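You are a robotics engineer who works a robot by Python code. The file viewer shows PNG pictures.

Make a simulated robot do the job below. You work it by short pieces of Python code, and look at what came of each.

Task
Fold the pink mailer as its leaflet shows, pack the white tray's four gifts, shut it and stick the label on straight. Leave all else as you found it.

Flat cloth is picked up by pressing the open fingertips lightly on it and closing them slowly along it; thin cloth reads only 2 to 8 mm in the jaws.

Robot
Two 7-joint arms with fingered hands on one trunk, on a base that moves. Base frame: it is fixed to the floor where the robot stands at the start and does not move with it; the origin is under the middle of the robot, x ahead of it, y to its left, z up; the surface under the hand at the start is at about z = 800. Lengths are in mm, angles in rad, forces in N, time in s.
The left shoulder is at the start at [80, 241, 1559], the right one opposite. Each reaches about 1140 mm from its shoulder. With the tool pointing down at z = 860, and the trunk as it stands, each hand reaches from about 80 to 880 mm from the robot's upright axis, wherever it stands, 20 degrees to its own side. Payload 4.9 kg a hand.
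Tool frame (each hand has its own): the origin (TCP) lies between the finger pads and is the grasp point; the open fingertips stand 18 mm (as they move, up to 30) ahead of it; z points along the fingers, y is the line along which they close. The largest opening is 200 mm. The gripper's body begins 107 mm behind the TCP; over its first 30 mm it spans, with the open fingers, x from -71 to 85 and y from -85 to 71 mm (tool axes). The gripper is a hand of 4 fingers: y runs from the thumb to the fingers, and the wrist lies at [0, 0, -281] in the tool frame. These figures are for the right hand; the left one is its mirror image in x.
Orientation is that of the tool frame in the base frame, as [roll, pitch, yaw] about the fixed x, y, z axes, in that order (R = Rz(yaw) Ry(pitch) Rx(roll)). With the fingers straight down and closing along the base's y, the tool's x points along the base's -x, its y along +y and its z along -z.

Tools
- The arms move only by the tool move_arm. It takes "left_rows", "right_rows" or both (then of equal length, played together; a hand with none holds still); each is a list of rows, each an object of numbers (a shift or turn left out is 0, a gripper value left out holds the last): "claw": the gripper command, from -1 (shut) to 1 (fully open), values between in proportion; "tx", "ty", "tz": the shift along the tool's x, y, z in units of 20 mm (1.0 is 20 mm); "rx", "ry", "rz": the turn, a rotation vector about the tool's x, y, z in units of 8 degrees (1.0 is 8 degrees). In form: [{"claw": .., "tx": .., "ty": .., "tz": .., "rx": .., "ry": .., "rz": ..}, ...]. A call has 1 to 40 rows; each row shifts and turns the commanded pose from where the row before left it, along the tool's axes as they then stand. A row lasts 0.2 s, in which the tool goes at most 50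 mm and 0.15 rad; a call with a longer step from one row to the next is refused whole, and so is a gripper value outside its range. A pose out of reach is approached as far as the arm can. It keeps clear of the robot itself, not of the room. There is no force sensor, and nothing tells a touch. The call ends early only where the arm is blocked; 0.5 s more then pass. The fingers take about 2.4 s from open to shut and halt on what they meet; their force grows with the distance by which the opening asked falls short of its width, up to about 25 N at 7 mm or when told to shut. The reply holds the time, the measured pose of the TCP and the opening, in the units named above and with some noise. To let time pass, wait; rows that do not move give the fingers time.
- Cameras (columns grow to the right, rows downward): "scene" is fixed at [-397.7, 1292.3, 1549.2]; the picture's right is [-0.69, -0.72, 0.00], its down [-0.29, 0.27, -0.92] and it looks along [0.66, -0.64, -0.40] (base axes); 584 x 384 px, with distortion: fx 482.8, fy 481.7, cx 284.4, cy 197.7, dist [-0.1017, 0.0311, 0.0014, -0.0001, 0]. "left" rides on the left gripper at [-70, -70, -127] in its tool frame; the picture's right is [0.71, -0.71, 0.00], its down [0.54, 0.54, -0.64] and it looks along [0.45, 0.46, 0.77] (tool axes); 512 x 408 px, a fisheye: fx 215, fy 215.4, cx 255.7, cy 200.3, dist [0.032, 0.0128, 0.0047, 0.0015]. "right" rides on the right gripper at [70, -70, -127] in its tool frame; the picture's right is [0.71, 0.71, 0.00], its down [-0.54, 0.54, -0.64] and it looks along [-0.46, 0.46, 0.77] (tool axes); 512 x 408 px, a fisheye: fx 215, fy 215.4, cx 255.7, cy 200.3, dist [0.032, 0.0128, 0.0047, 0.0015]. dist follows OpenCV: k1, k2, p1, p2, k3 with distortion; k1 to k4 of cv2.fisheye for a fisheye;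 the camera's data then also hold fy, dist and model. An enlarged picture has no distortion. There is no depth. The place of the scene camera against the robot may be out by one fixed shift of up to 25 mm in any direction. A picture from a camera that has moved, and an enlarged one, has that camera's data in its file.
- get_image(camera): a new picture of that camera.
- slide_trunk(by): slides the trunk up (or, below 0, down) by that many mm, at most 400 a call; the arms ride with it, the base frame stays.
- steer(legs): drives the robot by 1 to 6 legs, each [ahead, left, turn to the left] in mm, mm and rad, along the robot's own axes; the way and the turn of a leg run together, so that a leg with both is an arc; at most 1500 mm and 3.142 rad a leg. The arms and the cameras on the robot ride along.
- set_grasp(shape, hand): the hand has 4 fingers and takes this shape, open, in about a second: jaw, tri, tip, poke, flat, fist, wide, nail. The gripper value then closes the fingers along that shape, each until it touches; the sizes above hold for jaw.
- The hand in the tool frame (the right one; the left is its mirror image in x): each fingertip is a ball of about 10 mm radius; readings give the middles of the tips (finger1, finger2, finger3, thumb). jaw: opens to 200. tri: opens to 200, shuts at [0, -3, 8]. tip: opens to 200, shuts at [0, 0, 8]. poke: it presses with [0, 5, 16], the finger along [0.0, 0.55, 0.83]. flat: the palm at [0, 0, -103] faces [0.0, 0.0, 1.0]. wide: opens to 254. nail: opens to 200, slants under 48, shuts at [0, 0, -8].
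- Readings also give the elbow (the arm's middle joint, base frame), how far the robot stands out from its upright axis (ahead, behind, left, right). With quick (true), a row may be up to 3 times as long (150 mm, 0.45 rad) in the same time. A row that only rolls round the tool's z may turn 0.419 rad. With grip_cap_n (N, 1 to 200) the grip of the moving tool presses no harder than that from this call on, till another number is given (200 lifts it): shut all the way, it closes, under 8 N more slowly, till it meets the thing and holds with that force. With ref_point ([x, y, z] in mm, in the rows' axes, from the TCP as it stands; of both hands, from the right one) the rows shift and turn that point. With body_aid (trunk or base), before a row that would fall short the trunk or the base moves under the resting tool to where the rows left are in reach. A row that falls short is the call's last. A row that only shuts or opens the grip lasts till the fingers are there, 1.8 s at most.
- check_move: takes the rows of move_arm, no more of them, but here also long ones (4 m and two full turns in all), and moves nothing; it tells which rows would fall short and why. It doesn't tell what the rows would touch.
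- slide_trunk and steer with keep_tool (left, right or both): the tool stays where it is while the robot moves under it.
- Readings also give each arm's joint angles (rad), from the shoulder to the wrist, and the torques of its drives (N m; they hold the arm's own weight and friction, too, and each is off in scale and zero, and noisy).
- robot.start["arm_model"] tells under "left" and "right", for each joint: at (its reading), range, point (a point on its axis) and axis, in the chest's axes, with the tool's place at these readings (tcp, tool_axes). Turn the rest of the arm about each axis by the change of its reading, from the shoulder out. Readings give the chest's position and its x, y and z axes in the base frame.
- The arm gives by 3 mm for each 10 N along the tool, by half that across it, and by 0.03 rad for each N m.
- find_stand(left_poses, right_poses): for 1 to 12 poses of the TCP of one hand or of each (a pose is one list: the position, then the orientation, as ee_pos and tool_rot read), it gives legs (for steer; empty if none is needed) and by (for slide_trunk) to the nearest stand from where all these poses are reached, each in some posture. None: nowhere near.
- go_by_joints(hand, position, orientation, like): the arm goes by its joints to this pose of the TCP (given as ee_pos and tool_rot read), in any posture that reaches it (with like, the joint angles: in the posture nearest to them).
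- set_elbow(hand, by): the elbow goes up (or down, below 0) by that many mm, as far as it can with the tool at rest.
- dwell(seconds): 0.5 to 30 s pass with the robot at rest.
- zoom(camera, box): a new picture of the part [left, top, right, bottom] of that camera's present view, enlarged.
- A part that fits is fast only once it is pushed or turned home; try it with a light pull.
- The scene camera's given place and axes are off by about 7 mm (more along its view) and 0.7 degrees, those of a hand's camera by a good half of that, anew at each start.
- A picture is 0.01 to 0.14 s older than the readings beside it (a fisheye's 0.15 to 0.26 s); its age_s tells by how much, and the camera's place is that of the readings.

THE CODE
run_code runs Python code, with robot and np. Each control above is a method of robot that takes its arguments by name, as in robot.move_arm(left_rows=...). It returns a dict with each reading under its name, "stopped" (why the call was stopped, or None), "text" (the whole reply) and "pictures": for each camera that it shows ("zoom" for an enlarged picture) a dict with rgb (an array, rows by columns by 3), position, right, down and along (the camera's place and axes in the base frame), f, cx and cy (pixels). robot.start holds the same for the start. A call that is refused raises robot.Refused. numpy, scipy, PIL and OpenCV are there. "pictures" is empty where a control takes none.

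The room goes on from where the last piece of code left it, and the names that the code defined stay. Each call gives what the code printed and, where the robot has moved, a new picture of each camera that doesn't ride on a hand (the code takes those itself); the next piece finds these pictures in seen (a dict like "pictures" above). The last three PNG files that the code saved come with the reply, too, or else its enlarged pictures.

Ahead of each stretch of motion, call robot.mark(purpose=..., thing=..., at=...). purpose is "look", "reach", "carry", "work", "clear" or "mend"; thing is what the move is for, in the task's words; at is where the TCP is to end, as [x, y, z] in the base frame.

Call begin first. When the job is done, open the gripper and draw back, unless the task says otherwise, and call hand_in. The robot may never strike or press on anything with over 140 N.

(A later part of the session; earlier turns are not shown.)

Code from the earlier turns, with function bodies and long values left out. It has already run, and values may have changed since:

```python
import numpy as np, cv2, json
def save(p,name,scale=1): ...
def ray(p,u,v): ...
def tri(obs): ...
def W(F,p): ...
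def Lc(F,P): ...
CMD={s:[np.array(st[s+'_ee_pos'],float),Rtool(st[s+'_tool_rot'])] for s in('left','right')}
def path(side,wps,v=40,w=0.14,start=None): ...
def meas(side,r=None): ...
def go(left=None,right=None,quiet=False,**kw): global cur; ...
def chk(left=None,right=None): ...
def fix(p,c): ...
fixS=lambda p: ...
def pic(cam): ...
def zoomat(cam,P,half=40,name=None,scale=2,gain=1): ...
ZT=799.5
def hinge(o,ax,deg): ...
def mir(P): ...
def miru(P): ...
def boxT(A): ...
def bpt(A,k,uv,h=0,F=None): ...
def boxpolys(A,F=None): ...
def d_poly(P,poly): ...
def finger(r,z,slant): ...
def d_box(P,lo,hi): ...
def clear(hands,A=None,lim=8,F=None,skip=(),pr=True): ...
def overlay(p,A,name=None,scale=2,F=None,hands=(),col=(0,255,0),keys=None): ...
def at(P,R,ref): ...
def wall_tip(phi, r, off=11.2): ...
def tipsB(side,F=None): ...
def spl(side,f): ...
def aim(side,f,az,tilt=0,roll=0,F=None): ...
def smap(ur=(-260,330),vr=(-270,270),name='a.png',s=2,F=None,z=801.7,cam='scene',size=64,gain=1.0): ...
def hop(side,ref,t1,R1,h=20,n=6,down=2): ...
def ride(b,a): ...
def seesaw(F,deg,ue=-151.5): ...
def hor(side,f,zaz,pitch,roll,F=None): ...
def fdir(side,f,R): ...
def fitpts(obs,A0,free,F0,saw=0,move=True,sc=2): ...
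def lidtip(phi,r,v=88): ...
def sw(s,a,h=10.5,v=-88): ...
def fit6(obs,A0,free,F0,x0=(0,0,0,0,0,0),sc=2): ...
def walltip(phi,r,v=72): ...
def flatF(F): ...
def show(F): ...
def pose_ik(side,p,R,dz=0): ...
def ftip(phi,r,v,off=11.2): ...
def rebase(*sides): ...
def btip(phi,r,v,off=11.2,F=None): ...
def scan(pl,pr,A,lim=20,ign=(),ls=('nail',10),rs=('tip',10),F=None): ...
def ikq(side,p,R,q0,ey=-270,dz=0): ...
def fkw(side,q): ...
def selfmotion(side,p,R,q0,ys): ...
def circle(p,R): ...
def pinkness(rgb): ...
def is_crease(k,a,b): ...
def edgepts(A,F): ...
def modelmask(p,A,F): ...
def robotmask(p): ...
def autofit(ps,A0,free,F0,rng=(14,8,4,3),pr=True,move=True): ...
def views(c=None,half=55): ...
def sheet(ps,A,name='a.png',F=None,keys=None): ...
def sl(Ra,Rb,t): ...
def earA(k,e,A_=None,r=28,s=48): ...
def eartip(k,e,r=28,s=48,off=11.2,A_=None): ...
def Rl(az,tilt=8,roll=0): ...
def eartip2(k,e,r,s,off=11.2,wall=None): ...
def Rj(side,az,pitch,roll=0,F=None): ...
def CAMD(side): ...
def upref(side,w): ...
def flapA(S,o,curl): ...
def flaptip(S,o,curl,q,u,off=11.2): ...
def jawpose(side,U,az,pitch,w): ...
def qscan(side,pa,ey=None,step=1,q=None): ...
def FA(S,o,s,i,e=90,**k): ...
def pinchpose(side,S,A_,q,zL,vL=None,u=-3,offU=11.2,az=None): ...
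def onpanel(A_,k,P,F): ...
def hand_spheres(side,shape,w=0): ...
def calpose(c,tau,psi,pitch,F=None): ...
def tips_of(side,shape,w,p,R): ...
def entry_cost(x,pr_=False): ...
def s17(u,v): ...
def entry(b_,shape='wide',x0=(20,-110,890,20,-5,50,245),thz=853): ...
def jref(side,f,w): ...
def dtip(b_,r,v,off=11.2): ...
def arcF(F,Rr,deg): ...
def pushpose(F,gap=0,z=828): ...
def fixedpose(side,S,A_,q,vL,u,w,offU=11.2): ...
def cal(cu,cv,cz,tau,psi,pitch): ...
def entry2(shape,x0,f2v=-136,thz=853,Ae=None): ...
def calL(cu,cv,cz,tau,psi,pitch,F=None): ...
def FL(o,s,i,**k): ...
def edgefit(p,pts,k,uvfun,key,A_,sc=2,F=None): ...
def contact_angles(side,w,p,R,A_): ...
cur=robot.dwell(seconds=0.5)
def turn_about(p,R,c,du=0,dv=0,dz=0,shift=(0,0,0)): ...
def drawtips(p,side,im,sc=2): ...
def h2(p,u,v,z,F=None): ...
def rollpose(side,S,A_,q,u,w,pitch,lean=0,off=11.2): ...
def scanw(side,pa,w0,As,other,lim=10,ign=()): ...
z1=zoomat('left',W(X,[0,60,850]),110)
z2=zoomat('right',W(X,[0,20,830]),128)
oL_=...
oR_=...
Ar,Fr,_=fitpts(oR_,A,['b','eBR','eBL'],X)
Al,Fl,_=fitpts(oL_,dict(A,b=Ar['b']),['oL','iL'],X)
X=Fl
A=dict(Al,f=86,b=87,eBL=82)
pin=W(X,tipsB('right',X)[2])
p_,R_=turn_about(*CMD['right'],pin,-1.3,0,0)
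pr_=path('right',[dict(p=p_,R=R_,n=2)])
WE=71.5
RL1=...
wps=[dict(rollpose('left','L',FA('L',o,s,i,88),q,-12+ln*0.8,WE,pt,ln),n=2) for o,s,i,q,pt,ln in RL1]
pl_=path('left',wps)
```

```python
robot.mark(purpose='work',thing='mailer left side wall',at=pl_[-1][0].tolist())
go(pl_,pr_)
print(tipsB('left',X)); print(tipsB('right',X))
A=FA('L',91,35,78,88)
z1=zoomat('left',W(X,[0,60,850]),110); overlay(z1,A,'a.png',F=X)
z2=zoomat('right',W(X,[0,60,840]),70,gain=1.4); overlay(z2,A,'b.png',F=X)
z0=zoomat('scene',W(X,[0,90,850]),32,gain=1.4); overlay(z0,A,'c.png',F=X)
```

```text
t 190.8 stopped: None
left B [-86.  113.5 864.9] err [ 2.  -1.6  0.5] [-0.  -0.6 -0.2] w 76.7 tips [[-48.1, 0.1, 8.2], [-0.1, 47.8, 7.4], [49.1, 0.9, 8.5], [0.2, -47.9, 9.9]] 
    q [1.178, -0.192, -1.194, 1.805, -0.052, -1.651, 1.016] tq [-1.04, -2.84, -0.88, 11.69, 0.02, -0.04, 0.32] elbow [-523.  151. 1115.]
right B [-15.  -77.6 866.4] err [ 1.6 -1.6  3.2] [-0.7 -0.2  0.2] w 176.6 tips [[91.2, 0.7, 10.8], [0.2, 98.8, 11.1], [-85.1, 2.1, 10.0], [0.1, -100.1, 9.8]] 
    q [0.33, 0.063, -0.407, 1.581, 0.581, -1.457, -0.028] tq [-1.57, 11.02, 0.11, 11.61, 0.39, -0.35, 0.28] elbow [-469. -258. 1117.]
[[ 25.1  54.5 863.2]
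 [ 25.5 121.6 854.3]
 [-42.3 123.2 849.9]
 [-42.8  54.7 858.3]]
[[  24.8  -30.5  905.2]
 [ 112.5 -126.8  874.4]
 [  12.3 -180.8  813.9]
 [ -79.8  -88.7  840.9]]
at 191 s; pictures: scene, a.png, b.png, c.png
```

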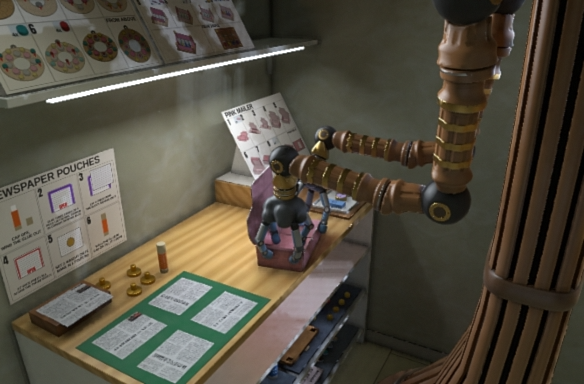

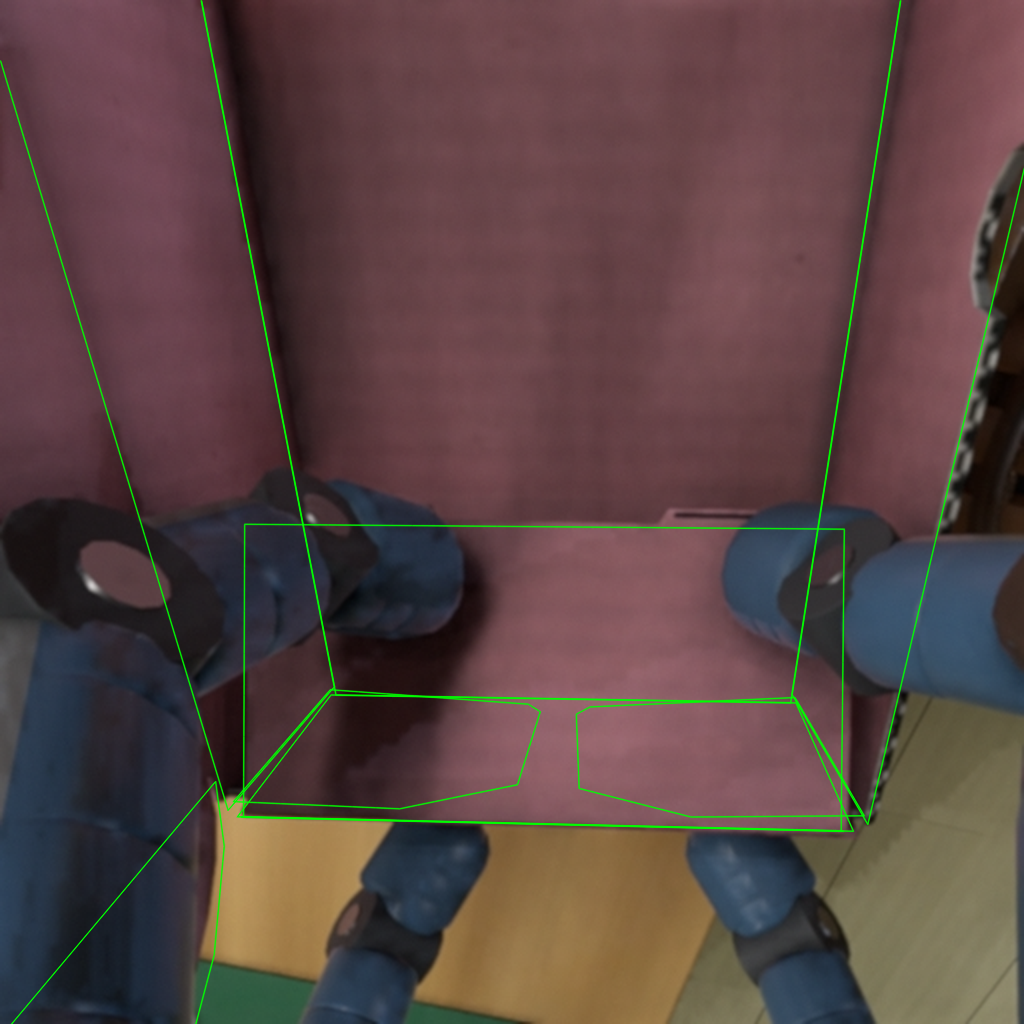

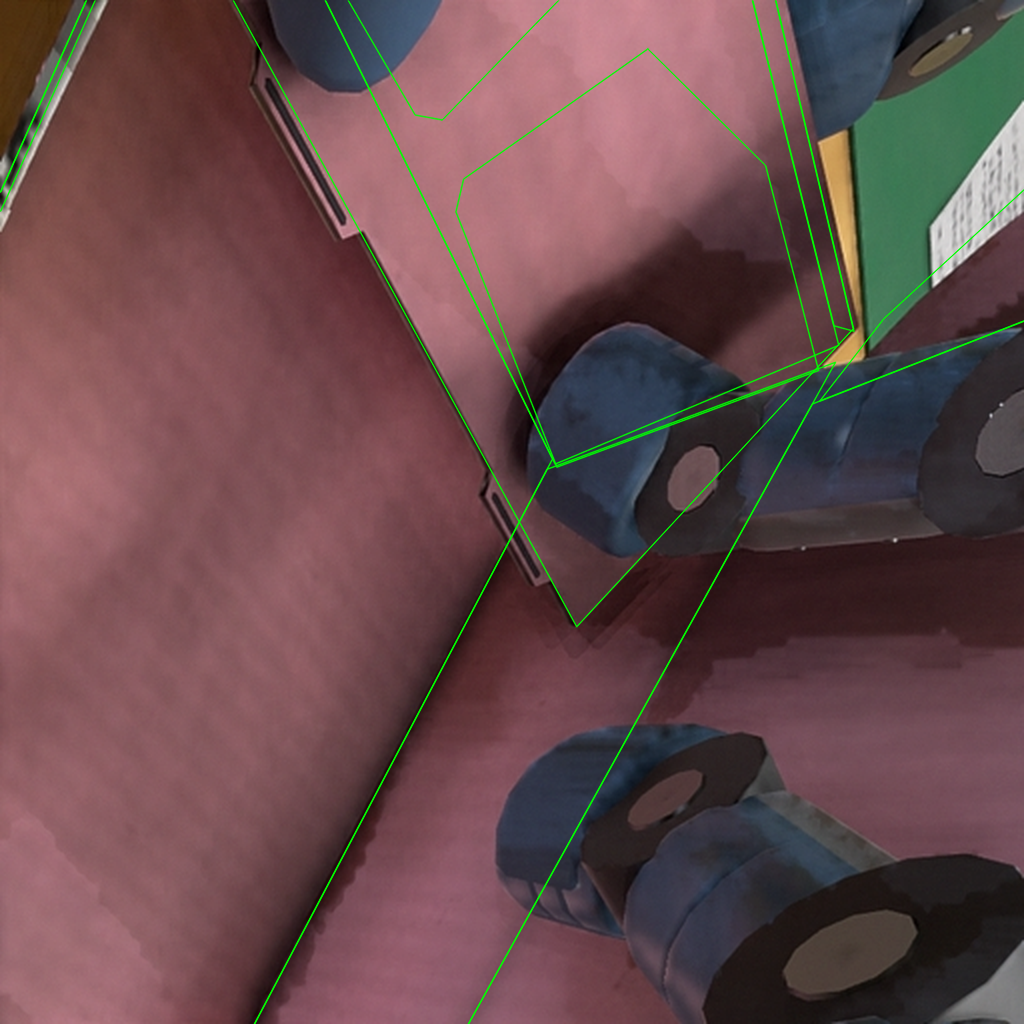

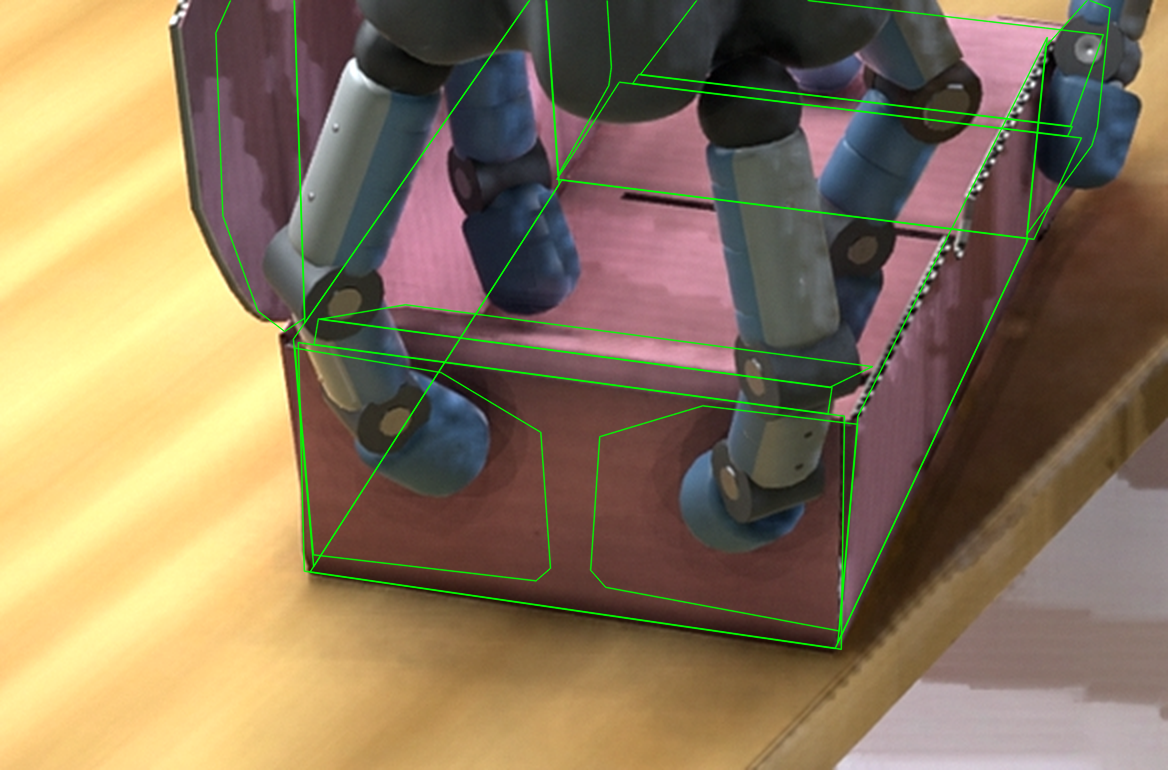

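```python
RL2=[(90,46,83,47,85,72,3),(90,56,87,47,86,62,4)]
wps=[]; w0=78
for o,s,i,q,pt,w,ln in RL2:
    wps.append(dict(rollpose('left','L',FA('L',o,s,i,88),q,-12+ln*1.2,w-2,pt,ln),g0=w0,g=w,n=2)); w0=w
    d=wps[-1]; t=tips_of('left','jaw',w-2,d['p'],d['R']); oo=clear([('left','jaw',w-2,d['p'],d['R']),('right','jaw',175,*meas('right'))],FA('L',o,s,i,88),lim=10,pr=False)
    print(o+s+i,t['th'],t['f1'],t['f3'],[x for x in oo if not x[1].startswith('r:') and not(x[2]=='iL' and 'tip' in x[1])][:5])
pl_=path('left',wps)
robot.mark(purpose='work',thing='mailer left inner wall',at=pl_[-1][0].tolist())
go(pl_,None)
print(tipsB('left',X))
A=FA('L',90,56,87,88)
z1=zoomat('left',W(X,[0,80,840]),90); overlay(z1,A,'a.png',F=X)
z2=zoomat('right',W(X,[0,80,830]),60,gain=1.4); overlay(z2,A,'b.png',F=X)
z0=zoomat('scene',W(X,[0,90,850]),32,gain=1.4); overlay(z0,A,'c.png',F=X)
```

```text
219 [-40.2  60.6 845.8] [ 23.4  60.6 849.1] [-39.9 124.  840.2] [(4.1, 'l:f3.tip', 'oL'), (5.1, 'l:f2.dist', 'sL'), (5.8, 'l:f2.tip', 'eBL'), (6.3, 'l:f3.tip', 'eFL'), (9.1, 'l:palm', 'dL')]
233 [-35.4  66.2 834.7] [ 21.   66.2 838.7] [-35.1 122.7 830.8] [(2.8, 'l:f2.tip', 'oL'), (4.4, 'l:f2.mid', 'sL'), (4.4, 'l:f2.tip', 'eBL'), (4.9, 'l:f3.tip', 'eFL')]
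t 192.8 stopped: None
left B [-83.7 119.2 841.5] err [ 2.3 -0.1 -1.2] [ 0.  -0.6 -0. ] w 62.3 tips [[-41.2, -0.1, 8.0], [-0.1, 41.0, 7.2], [42.3, 0.4, 8.2], [0.6, -41.4, 7.7]] 
    q [1.168, -0.204, -1.201, 1.756, -0.14, -1.581, 1.033] tq [-0.61, -2.19, -1.12, 12.09, -0.33, -0.15, 0.39] elbow [-527.  144. 1116.]
right B [-15.1 -77.9 866.3] err [ 1.5 -1.9  3.1] [-0.7 -0.3  0.3] w 176.6 tips [[91.2, 0.7, 10.8], [0.2, 98.8, 11.1], [-85.1, 2.1, 10.0], [1.0, -101.1, 8.8]] 
    q [0.33, 0.063, -0.408, 1.583, 0.579, -1.459, -0.028] tq [-0.86, 11.14, 0.26, 12.12, 0.47, -0.27, 0.37] elbow [-469. -258. 1117.]
[[ 24.   64.6 838. ]
 [ 24.3 122.7 834.6]
 [-34.1 123.9 828.8]
 [-34.6  65.  833.5]]
at 193 s; pictures: scene, a.png, b.png, c.png
```

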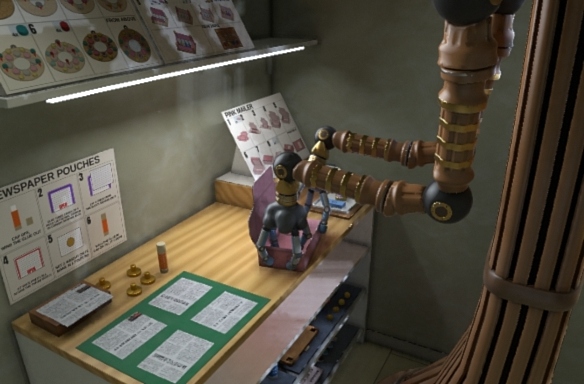

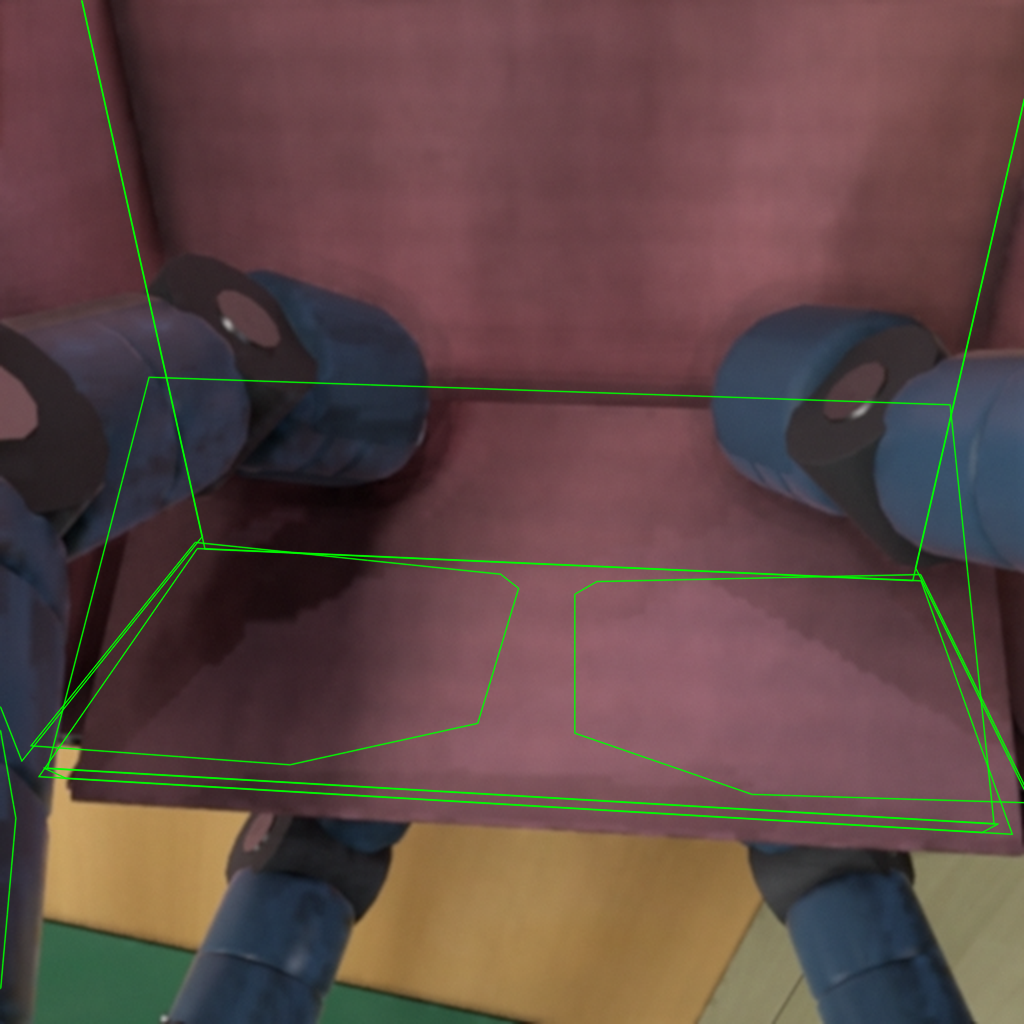

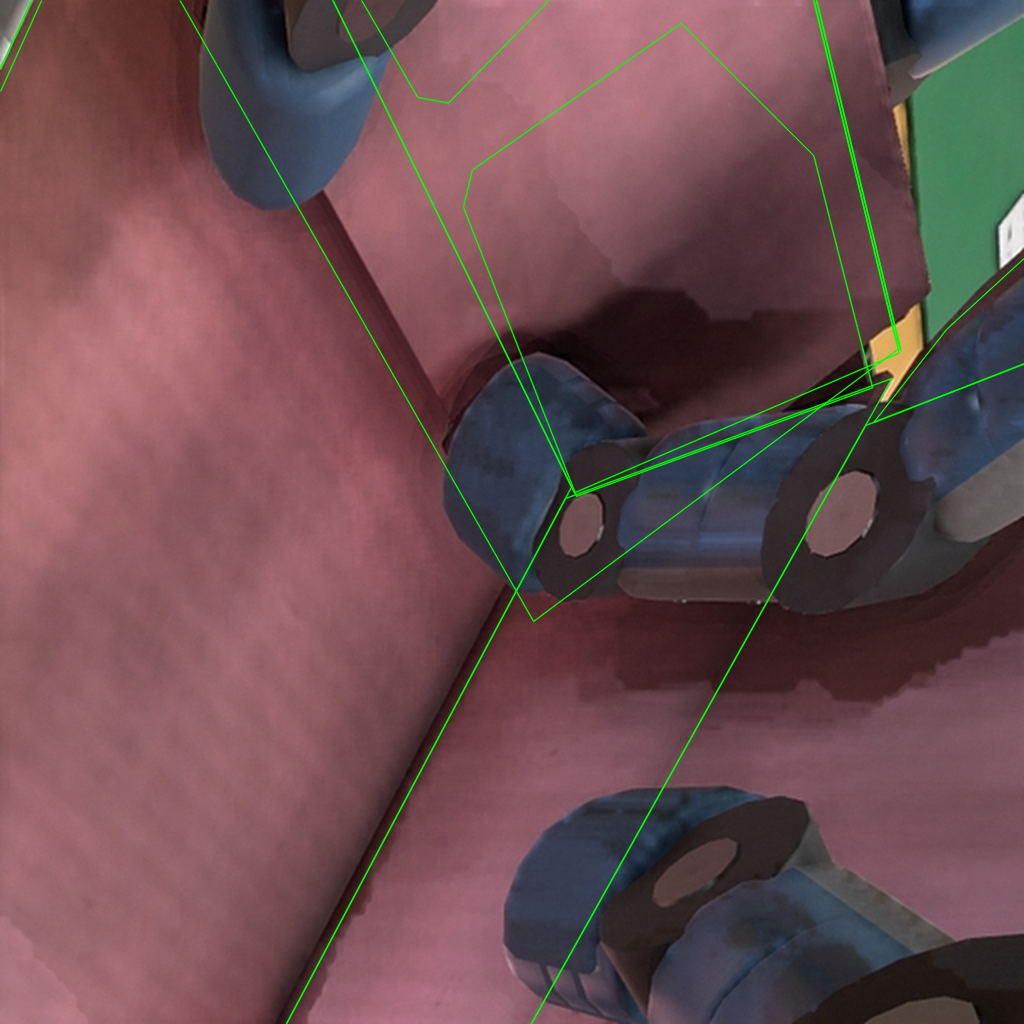

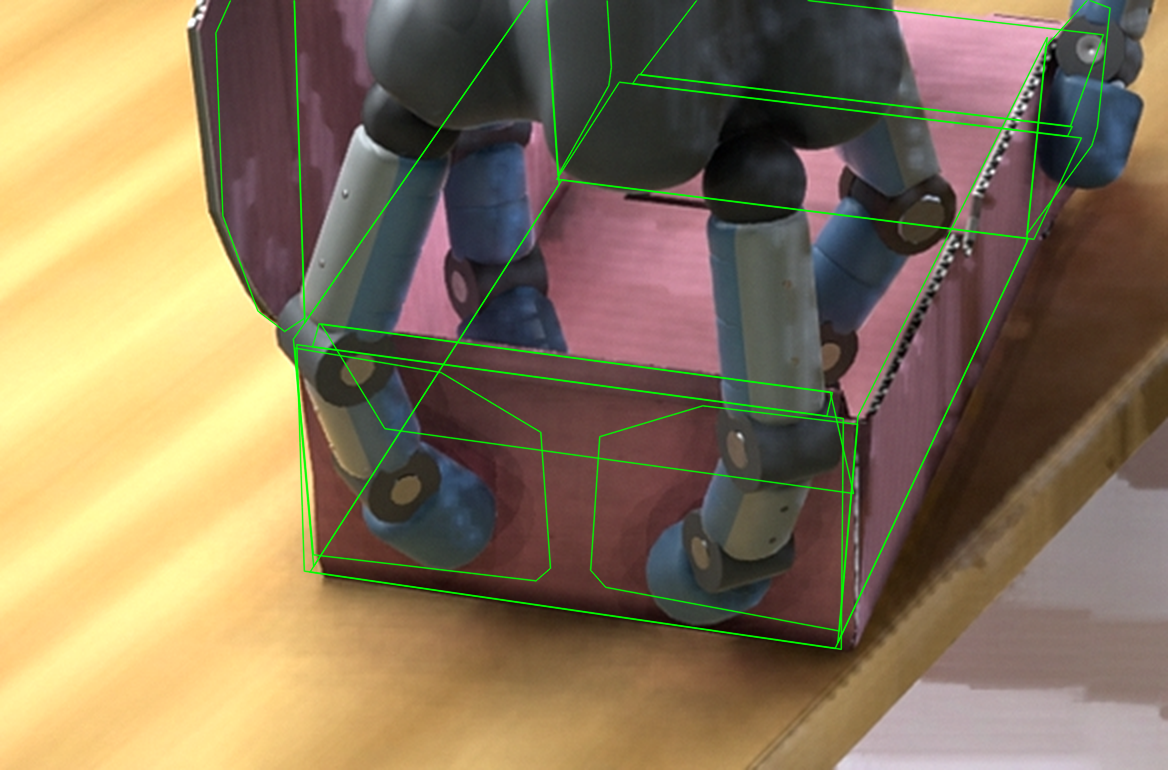

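```python
def vz(obs_):
    M=[];b=[]
    for p,(u,v) in obs_:
        o=Lc(X,p['position']); d=X['R'].T@ray(p,(u+.5)/2-.5,(v+.5)/2-.5); n=np.array([-d[2],d[1]]); n/=np.linalg.norm(n); M.append(n); b.append(n@o[1:])
    s=np.linalg.lstsq(np.array(M),np.array(b),rcond=None)[0]; return (s-[0,ZT]).round(1)
print('free',vz([(z1,(580,404)),(z2,(380,292))]))
print('ridge',vz([(z1,(580,828)),(z2,(905,170))]))
print(Lc(X,tri([(z1,(72+.5)/2-.5,(800+.5)/2-.5),(z2,(930+.5)/2-.5,(290+.5)/2-.5)])) if False else '')
for k,uv in (('iL',(0,239.3)),('iL',(0,178.3)),('oL',(0,172))): print(k,(Lc(X,bpt(A,k,uv))-[0,0,ZT]).round(1))
```

```text
free [66.1 25.5]
ridge [102.5  74.2]

iL [ 0.  66.8 19.3]
iL [ -0.  103.5  68. ]
oL [  0.  108.7  64.5]
at 193 s; pictures: none, as the robot has not moved
```

```python
RL3=[(90,66,89,46,87,50,4),(90,77,90,44,87,37,4),(90,86,90,41.5,87,26,4)]
wps=[]; w0=62
for o,s,i,q,pt,w,ln in RL3:
    wps.append(dict(rollpose('left','L',FA('L',o,s,i,88),q,-7,w,pt,ln),g0=w0,g=w,n=2)); w0=w
    d=wps[-1]; t=tips_of('left','jaw',w,d['p'],d['R']); oo=clear([('left','jaw',w,d['p'],d['R']),('right','jaw',175,*meas('right'))],FA('L',o,s,i,88),lim=12,pr=False)
    print(o+s+i,t['th'],t['f1'],t['f3'],[x for x in oo if not x[1].startswith('r:') and not(x[2]=='iL' and 'tip' in x[1])][:7])
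wps.append(dict(g=14,n=1)); wps.append(dict(n=1))
pl_=path('left',wps)
robot.mark(purpose='work',thing='mailer left inner wall',at=pl_[-1][0].tolist())
go(pl_,None)
print(tipsB('left',X)); print([l for l in cur['text'].split('\n') if not l.startswith(('left_','right_'))])
A=FA('L',90,90,90,90)
z1=zoomat('left',W(X,[0,90,830]),80); overlay(z1,A,'a.png',F=X)
z2=zoomat('right',W(X,[0,95,825]),50,gain=1.4); save(z2,'b.png',2)
z0=zoomat('scene',W(X,[0,90,850]),32,gain=1.4); overlay(z0,A,'c.png',F=X)
```

```text
245 [-31.7  73.4 827.8] [ 17.7  73.4 831.3] [-31.5 122.8 825.2] [(2.9, 'l:f3.tip', 'oL'), (4.4, 'l:f2.tip', 'eBL'), (4.8, 'l:f3.tip', 'eFL'), (6.9, 'l:f2.mid', 'sL'), (7.2, 'l:th.prox', 'f'), (10.2, 'l:palm', 'dL'), (11.0, 'l:palm', 'lid')]
257 [-27.1  81.8 823.6] [ 13.1  81.8 826.4] [-27.  122.  821.5] [(2.2, 'l:f3.tip', 'oL'), (3.4, 'l:f2.tip', 'eBL'), (3.9, 'l:f3.tip', 'eFL'), (7.6, 'l:th.prox', 'f'), (9.3, 'l:f2.mid', 'sL'), (10.2, 'l:palm', 'dL'), (11.8, 'l:th.tip', 'base')]
266 [-23.2  88.3 822.6] [  9.2  88.3 824.9] [-23.1 120.8 820.9] [(-0.6, 'l:th.mid', 'iL'), (1.0, 'l:f3.tip', 'oL'), (2.1, 'l:f2.tip', 'eBL'), (2.6, 'l:f3.tip', 'eFL'), (7.0, 'l:f1.mid', 'sL'), (10.2, 'l:palm', 'dL'), (10.7, 'l:th.prox', 'f')]
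t 195.7 stopped: None
left B [-86.1 131.  832. ] err [2.2 2.  1.1] [ 0.2 -0.8  0.1] w 39.2 tips [[-19.4, -1.5, 3.1], [0.6, 17.3, 1.6], [17.2, 0.2, 0.8], [0.0, -20.8, 4.1]] 
    q [1.155, -0.206, -1.171, 1.738, -0.159, -1.56, 1.019] tq [-2.48, -4.35, -3.48, 12.48, 1.06, 0.17, 0.43] elbow [-529.  143. 1118.]
right B [-14.9 -76.7 865.7] err [ 1.7 -0.7  2.5] [-0.6 -0.3  0.3] w 176.1 tips [[91.2, 0.7, 10.8], [0.2, 98.8, 11.1], [-84.0, 3.3, 11.1], [-0.2, -100.0, 10.6]] 
    q [0.33, 0.063, -0.407, 1.581, 0.581, -1.459, -0.03] tq [-0.51, 12.2, 0.29, 11.91, 0.45, -0.19, 0.37] elbow [-469. -258. 1117.]
[[  7.9  91.5 830.7]
 [  7.  119.  830.7]
 [-16.8 118.6 829.6]
 [-19.3  91.5 827.5]]
['time: 195.7', "left joints allow a turn about the tool's z of: [4.189, -2.793]", 'trunk travel left (down, up): [-577.0, 263.0]', 'robot x, y, heading: [-3.9, 180.0, 0.282]', 'stands out: [710.0, 300.0, 344.0, 340.0]', 'chest position: [3.0, 181.0, 1559.0]', 'chest axes: [[0.9607, 0.2775, -0.0022], [-0.2775, 0.9607, 0.0001], [0.0022, 0.0006, 1.0]]']
at 196 s; pictures: scene, a.png, b.png, c.png
```

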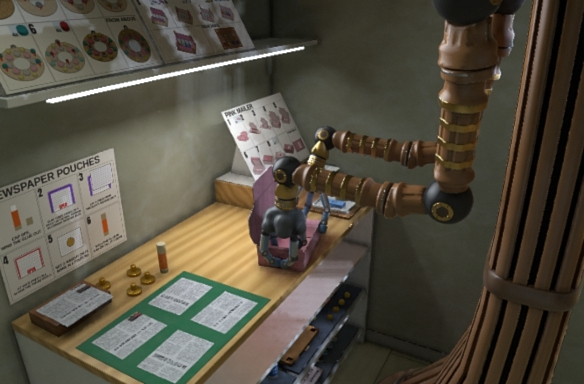

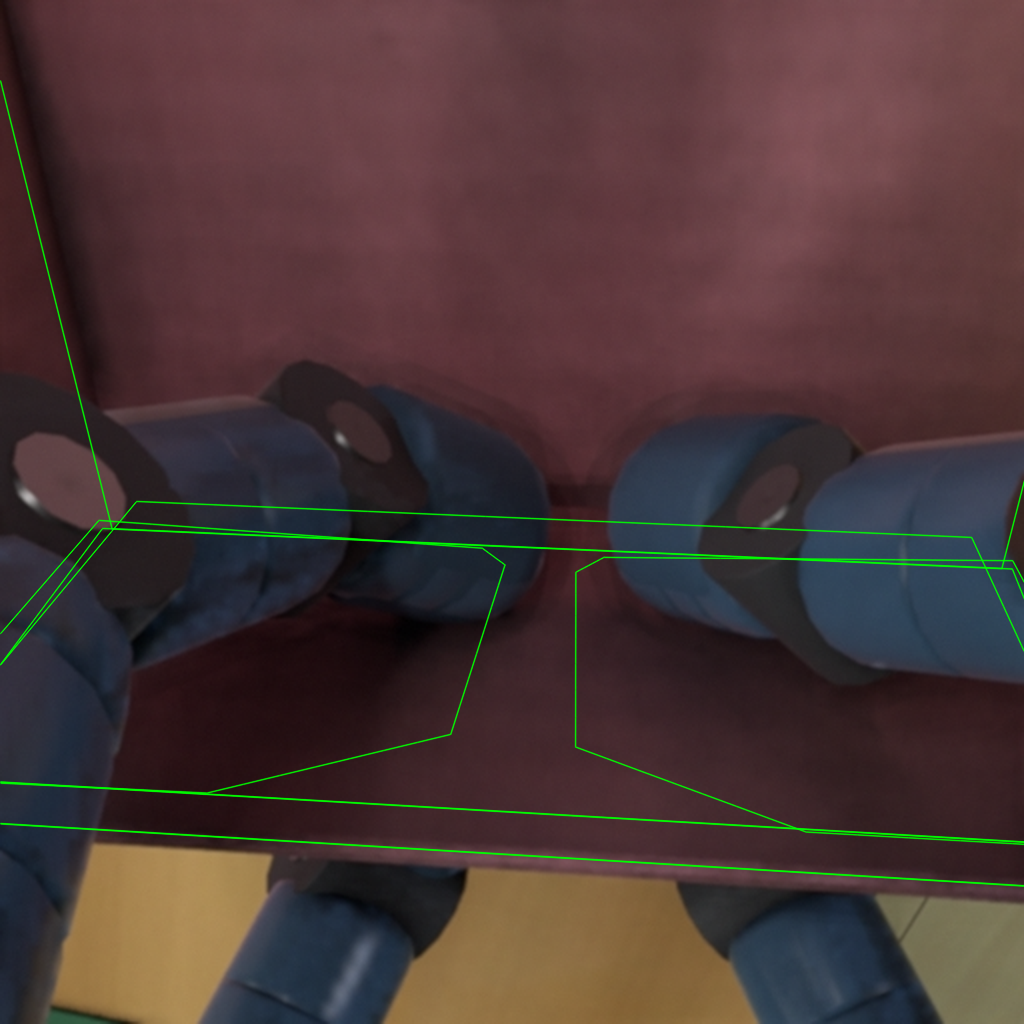

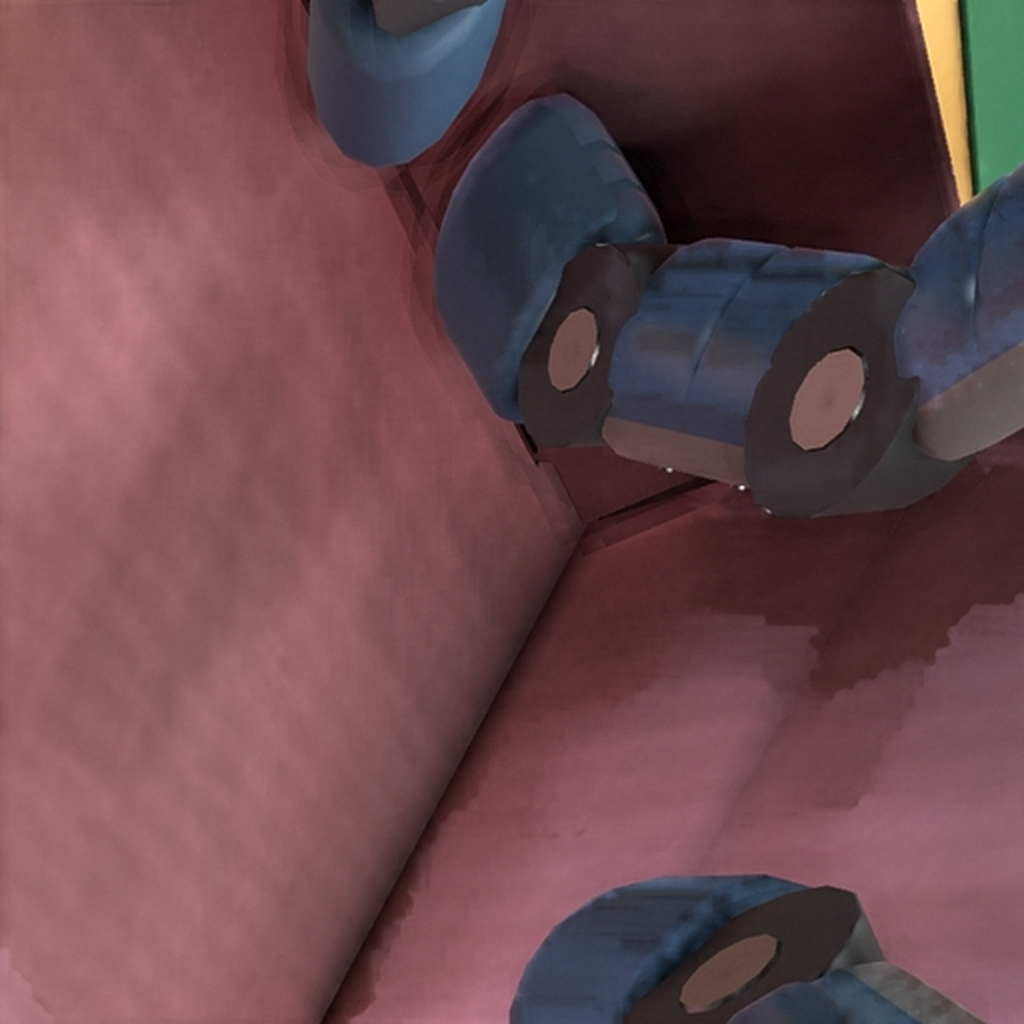

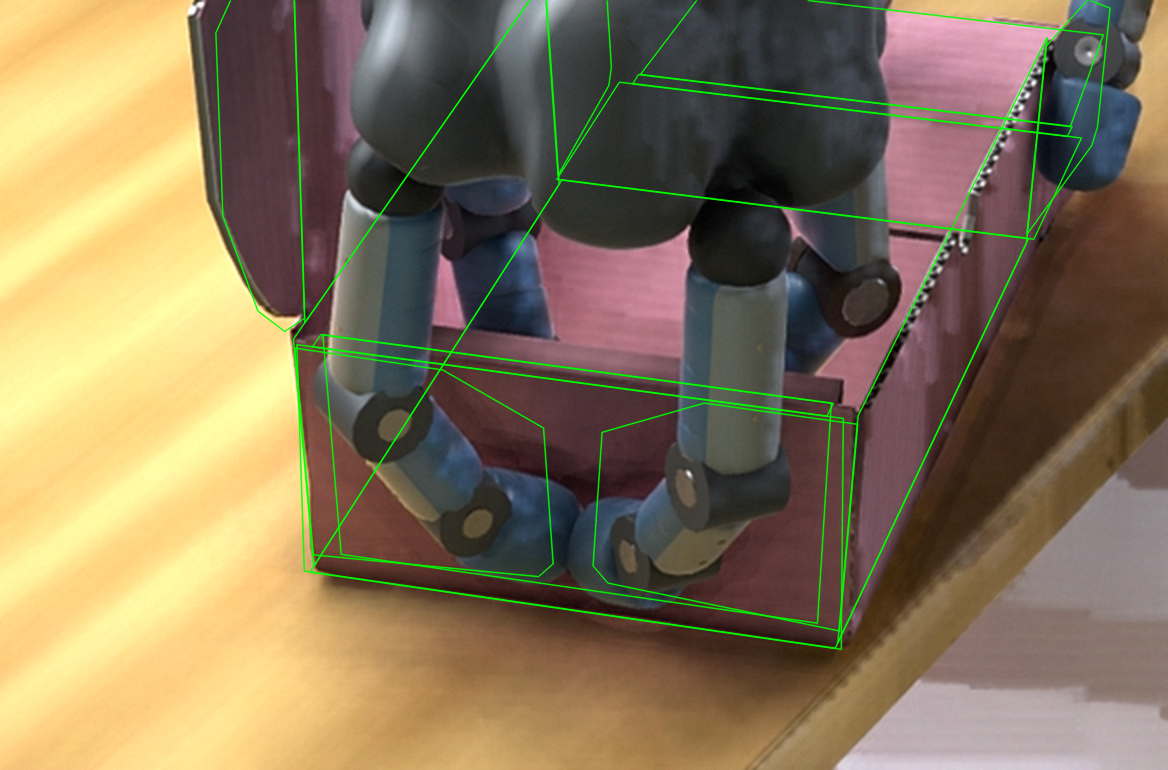

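```python
c=W(X,[-5,119,830])
p_,R_=turn_about(*CMD['left'],c,4,0,0,shift=(0,-1,-10))
print(tips_of('left','jaw',19,*CMD['left']),tips_of('left','jaw',19,p_,R_))
pl_=path('left',[dict(p=p_,R=R_,n=4)])
robot.mark(purpose='work',thing='mailer left tabs into slots',at=p_.tolist())
go(pl_,None)
print(tipsB('left',X)); print([l for l in cur['text'].split('\n') if not l.startswith(('left_','right_'))])
z1=zoomat('left',W(X,[0,90,830]),100); overlay(z1,A,'a.png',F=X)
z2=zoomat('right',W(X,[0,95,825]),50,gain=1.4); save(z2,'b.png',2)
z0=zoomat('scene',W(X,[0,90,850]),32,gain=1.4); overlay(z0,A,'c.png',F=X)
```

```text
{'f1': array([  6.8,  90.8, 824.6]), 'f2': array([  6.9, 118.4, 823.2]), 'f3': array([-20.6, 118.4, 821.2]), 'th': array([-20.7,  90.8, 822.7])} {'f1': array([  6.8,  90.3, 812.7]), 'f2': array([  6.9, 117.8, 813.1]), 'f3': array([-20.6, 118. , 811.2]), 'th': array([-20.7,  90.4, 810.7])}
t 197.6 stopped: None
left B [-85.3 130.4 826.9] err [2.7 2.3 7. ] [ 0.5 -0.7 -0. ] w 39.1 tips [[-17.0, -1.0, 1.3], [1.7, 14.6, -0.8], [14.1, 1.9, -1.2], [0.5, -17.7, 2.1]] 
    q [1.159, -0.162, -1.251, 1.702, -0.199, -1.576, 1.094] tq [-4.78, -7.77, -3.32, 6.59, 1.96, -0.13, 0.35] elbow [-520.  160. 1114.]
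right B [-15.  -77.1 865.8] err [ 1.6 -1.1  2.6] [-0.6 -0.3  0.4] w 176.1 tips [[91.2, 0.7, 10.8], [0.2, 98.8, 11.1], [-84.4, 2.8, 9.2], [-0.2, -100.0, 10.6]] 
    q [0.33, 0.065, -0.408, 1.578, 0.581, -1.457, -0.033] tq [-1.1, 11.65, -0.03, 11.84, 0.39, -0.43, 0.45] elbow [-464. -260. 1115.]
[[  7.   92.9 826.3]
 [  4.7 117.1 828.7]
 [-13.  116.9 827.6]
 [-17.   93.6 823.5]]
['time: 197.6', "left joints allow a turn about the tool's z of: [4.189, -2.618]", 'trunk travel left (down, up): [-577.0, 263.0]', 'robot x, y, heading: [-3.9, 180.0, 0.282]', 'stands out: [710.0, 300.0, 344.0, 340.0]', 'chest position: [-0.3, 181.8, 1560.0]', 'chest axes: [[0.9607, 0.2775, -0.0012], [-0.2775, 0.9607, 0.0], [0.0011, 0.0004, 1.0]]']
at 198 s; pictures: scene, a.png, b.png, c.png
```

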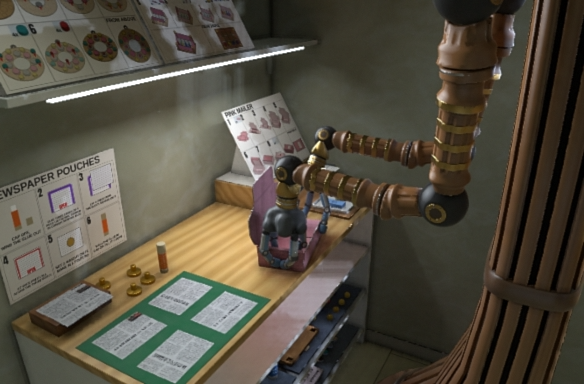

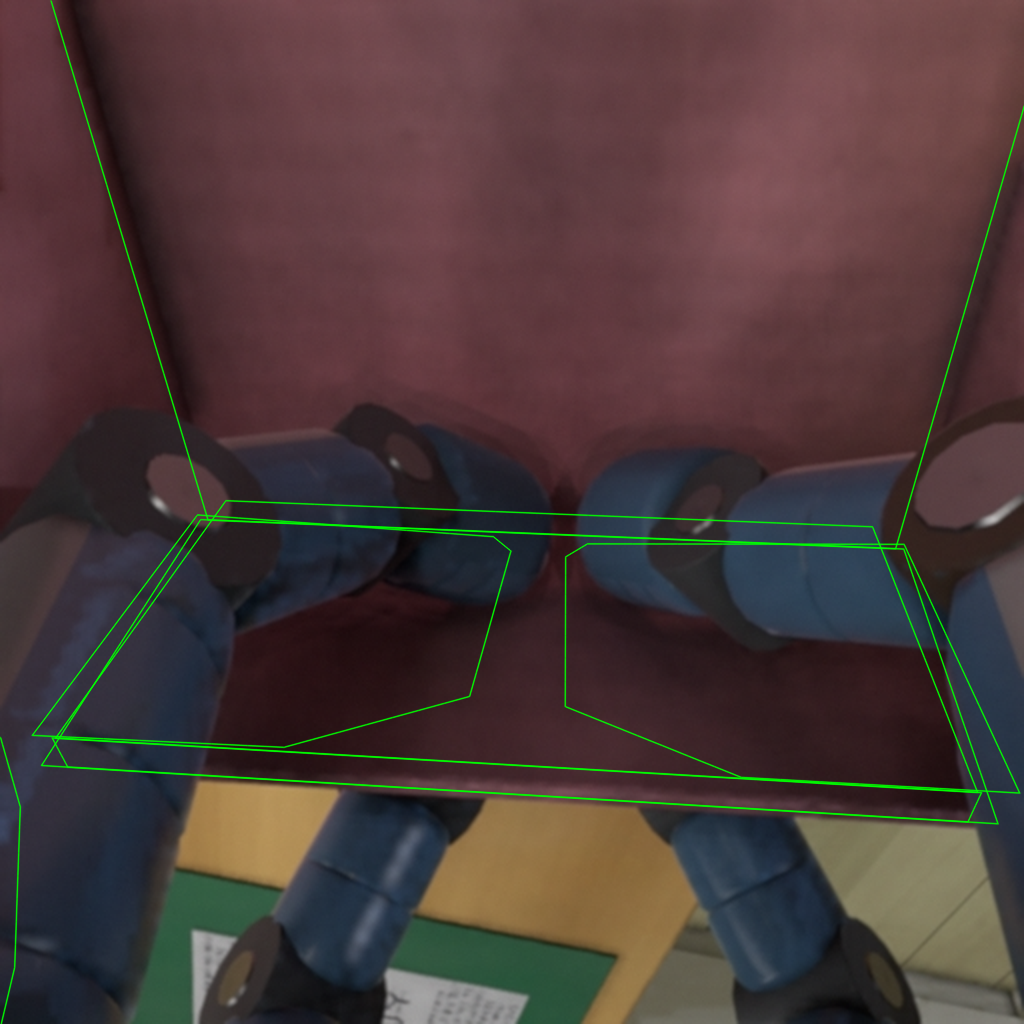

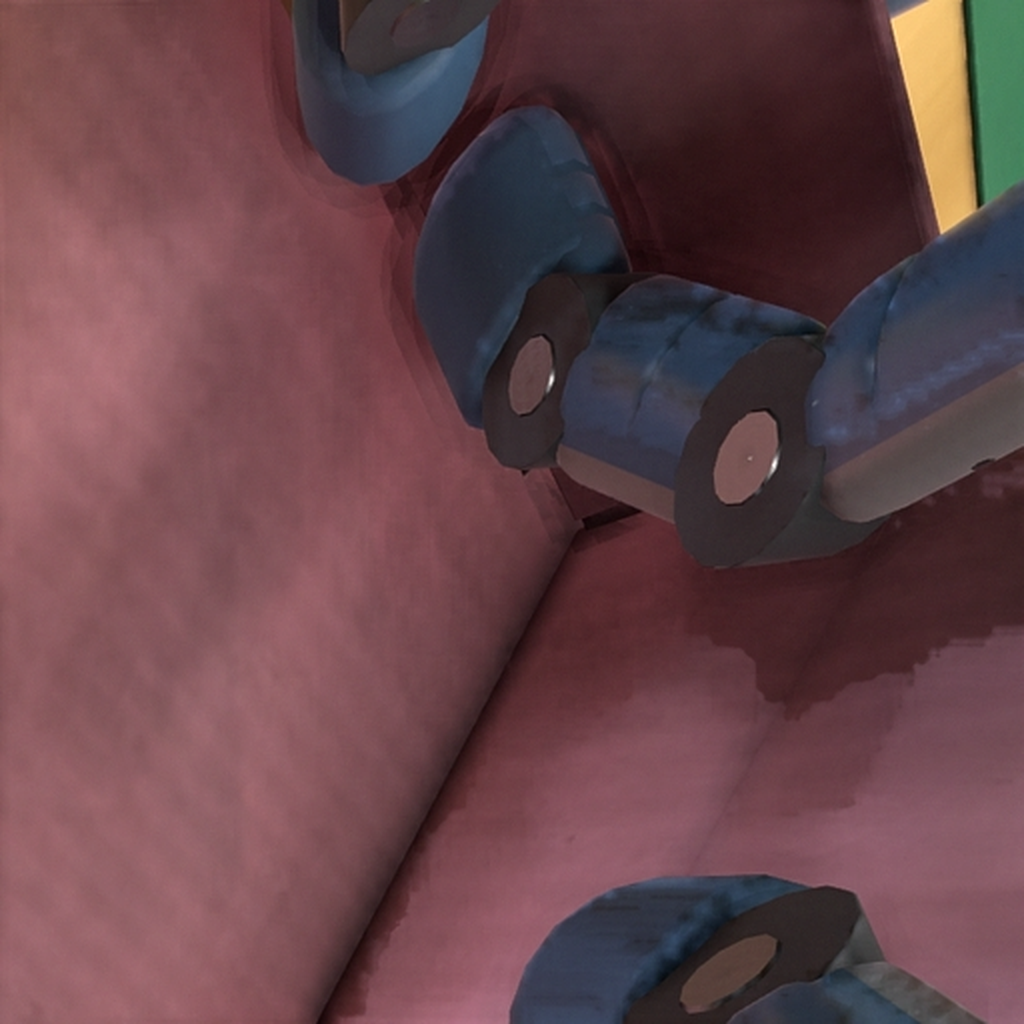

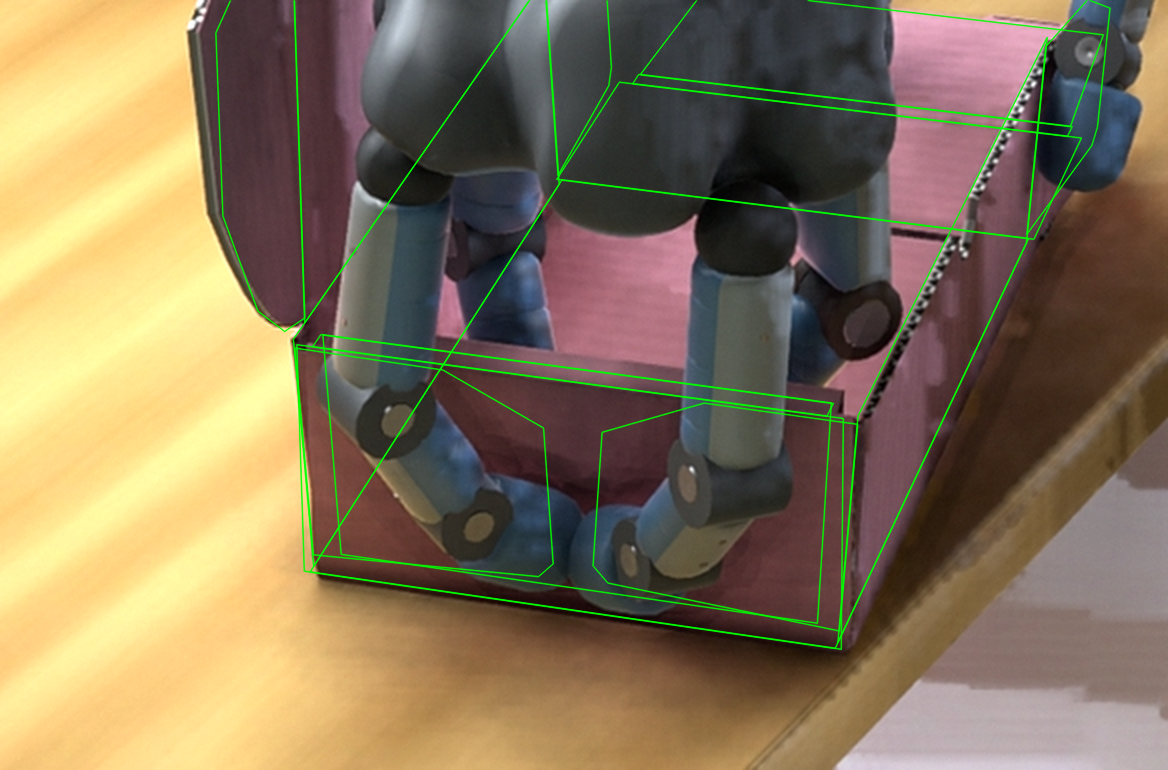

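```python
z2=zoomat('right',W(X,[-40,102,805]),22,gain=1.8); save(z2,'a.png',2)
z3=zoomat('right',W(X,[45,102,810]),22,gain=2.2); save(z3,'b.png',2)
z0=zoomat('scene',W(X,[-62,106,862]),12,gain=1.6); save(z0,'c.png',2)
print(cur.keys())
```

```text
dict_keys(['stopped', 'text', 'time', 'left_ee_pos', 'left_tool_rot', 'left_grip_width', 'left_shape', 'left_fingertips', 'left_joint angles', 'left_joint torques', 'left_elbow', 'right_ee_pos', 'right_tool_rot', 'right_grip_width', 'right_shape', 'right_fingertips', 'right_joint angles', 'right_joint torques', 'right_elbow', "left joints allow a turn about the tool's z of", 'trunk travel left (down, up)', 'robot x, y, heading', 'stands out', 'chest position', 'chest axes', 'pictures'])
at 198 s; pictures: a.png, b.png, c.png
```

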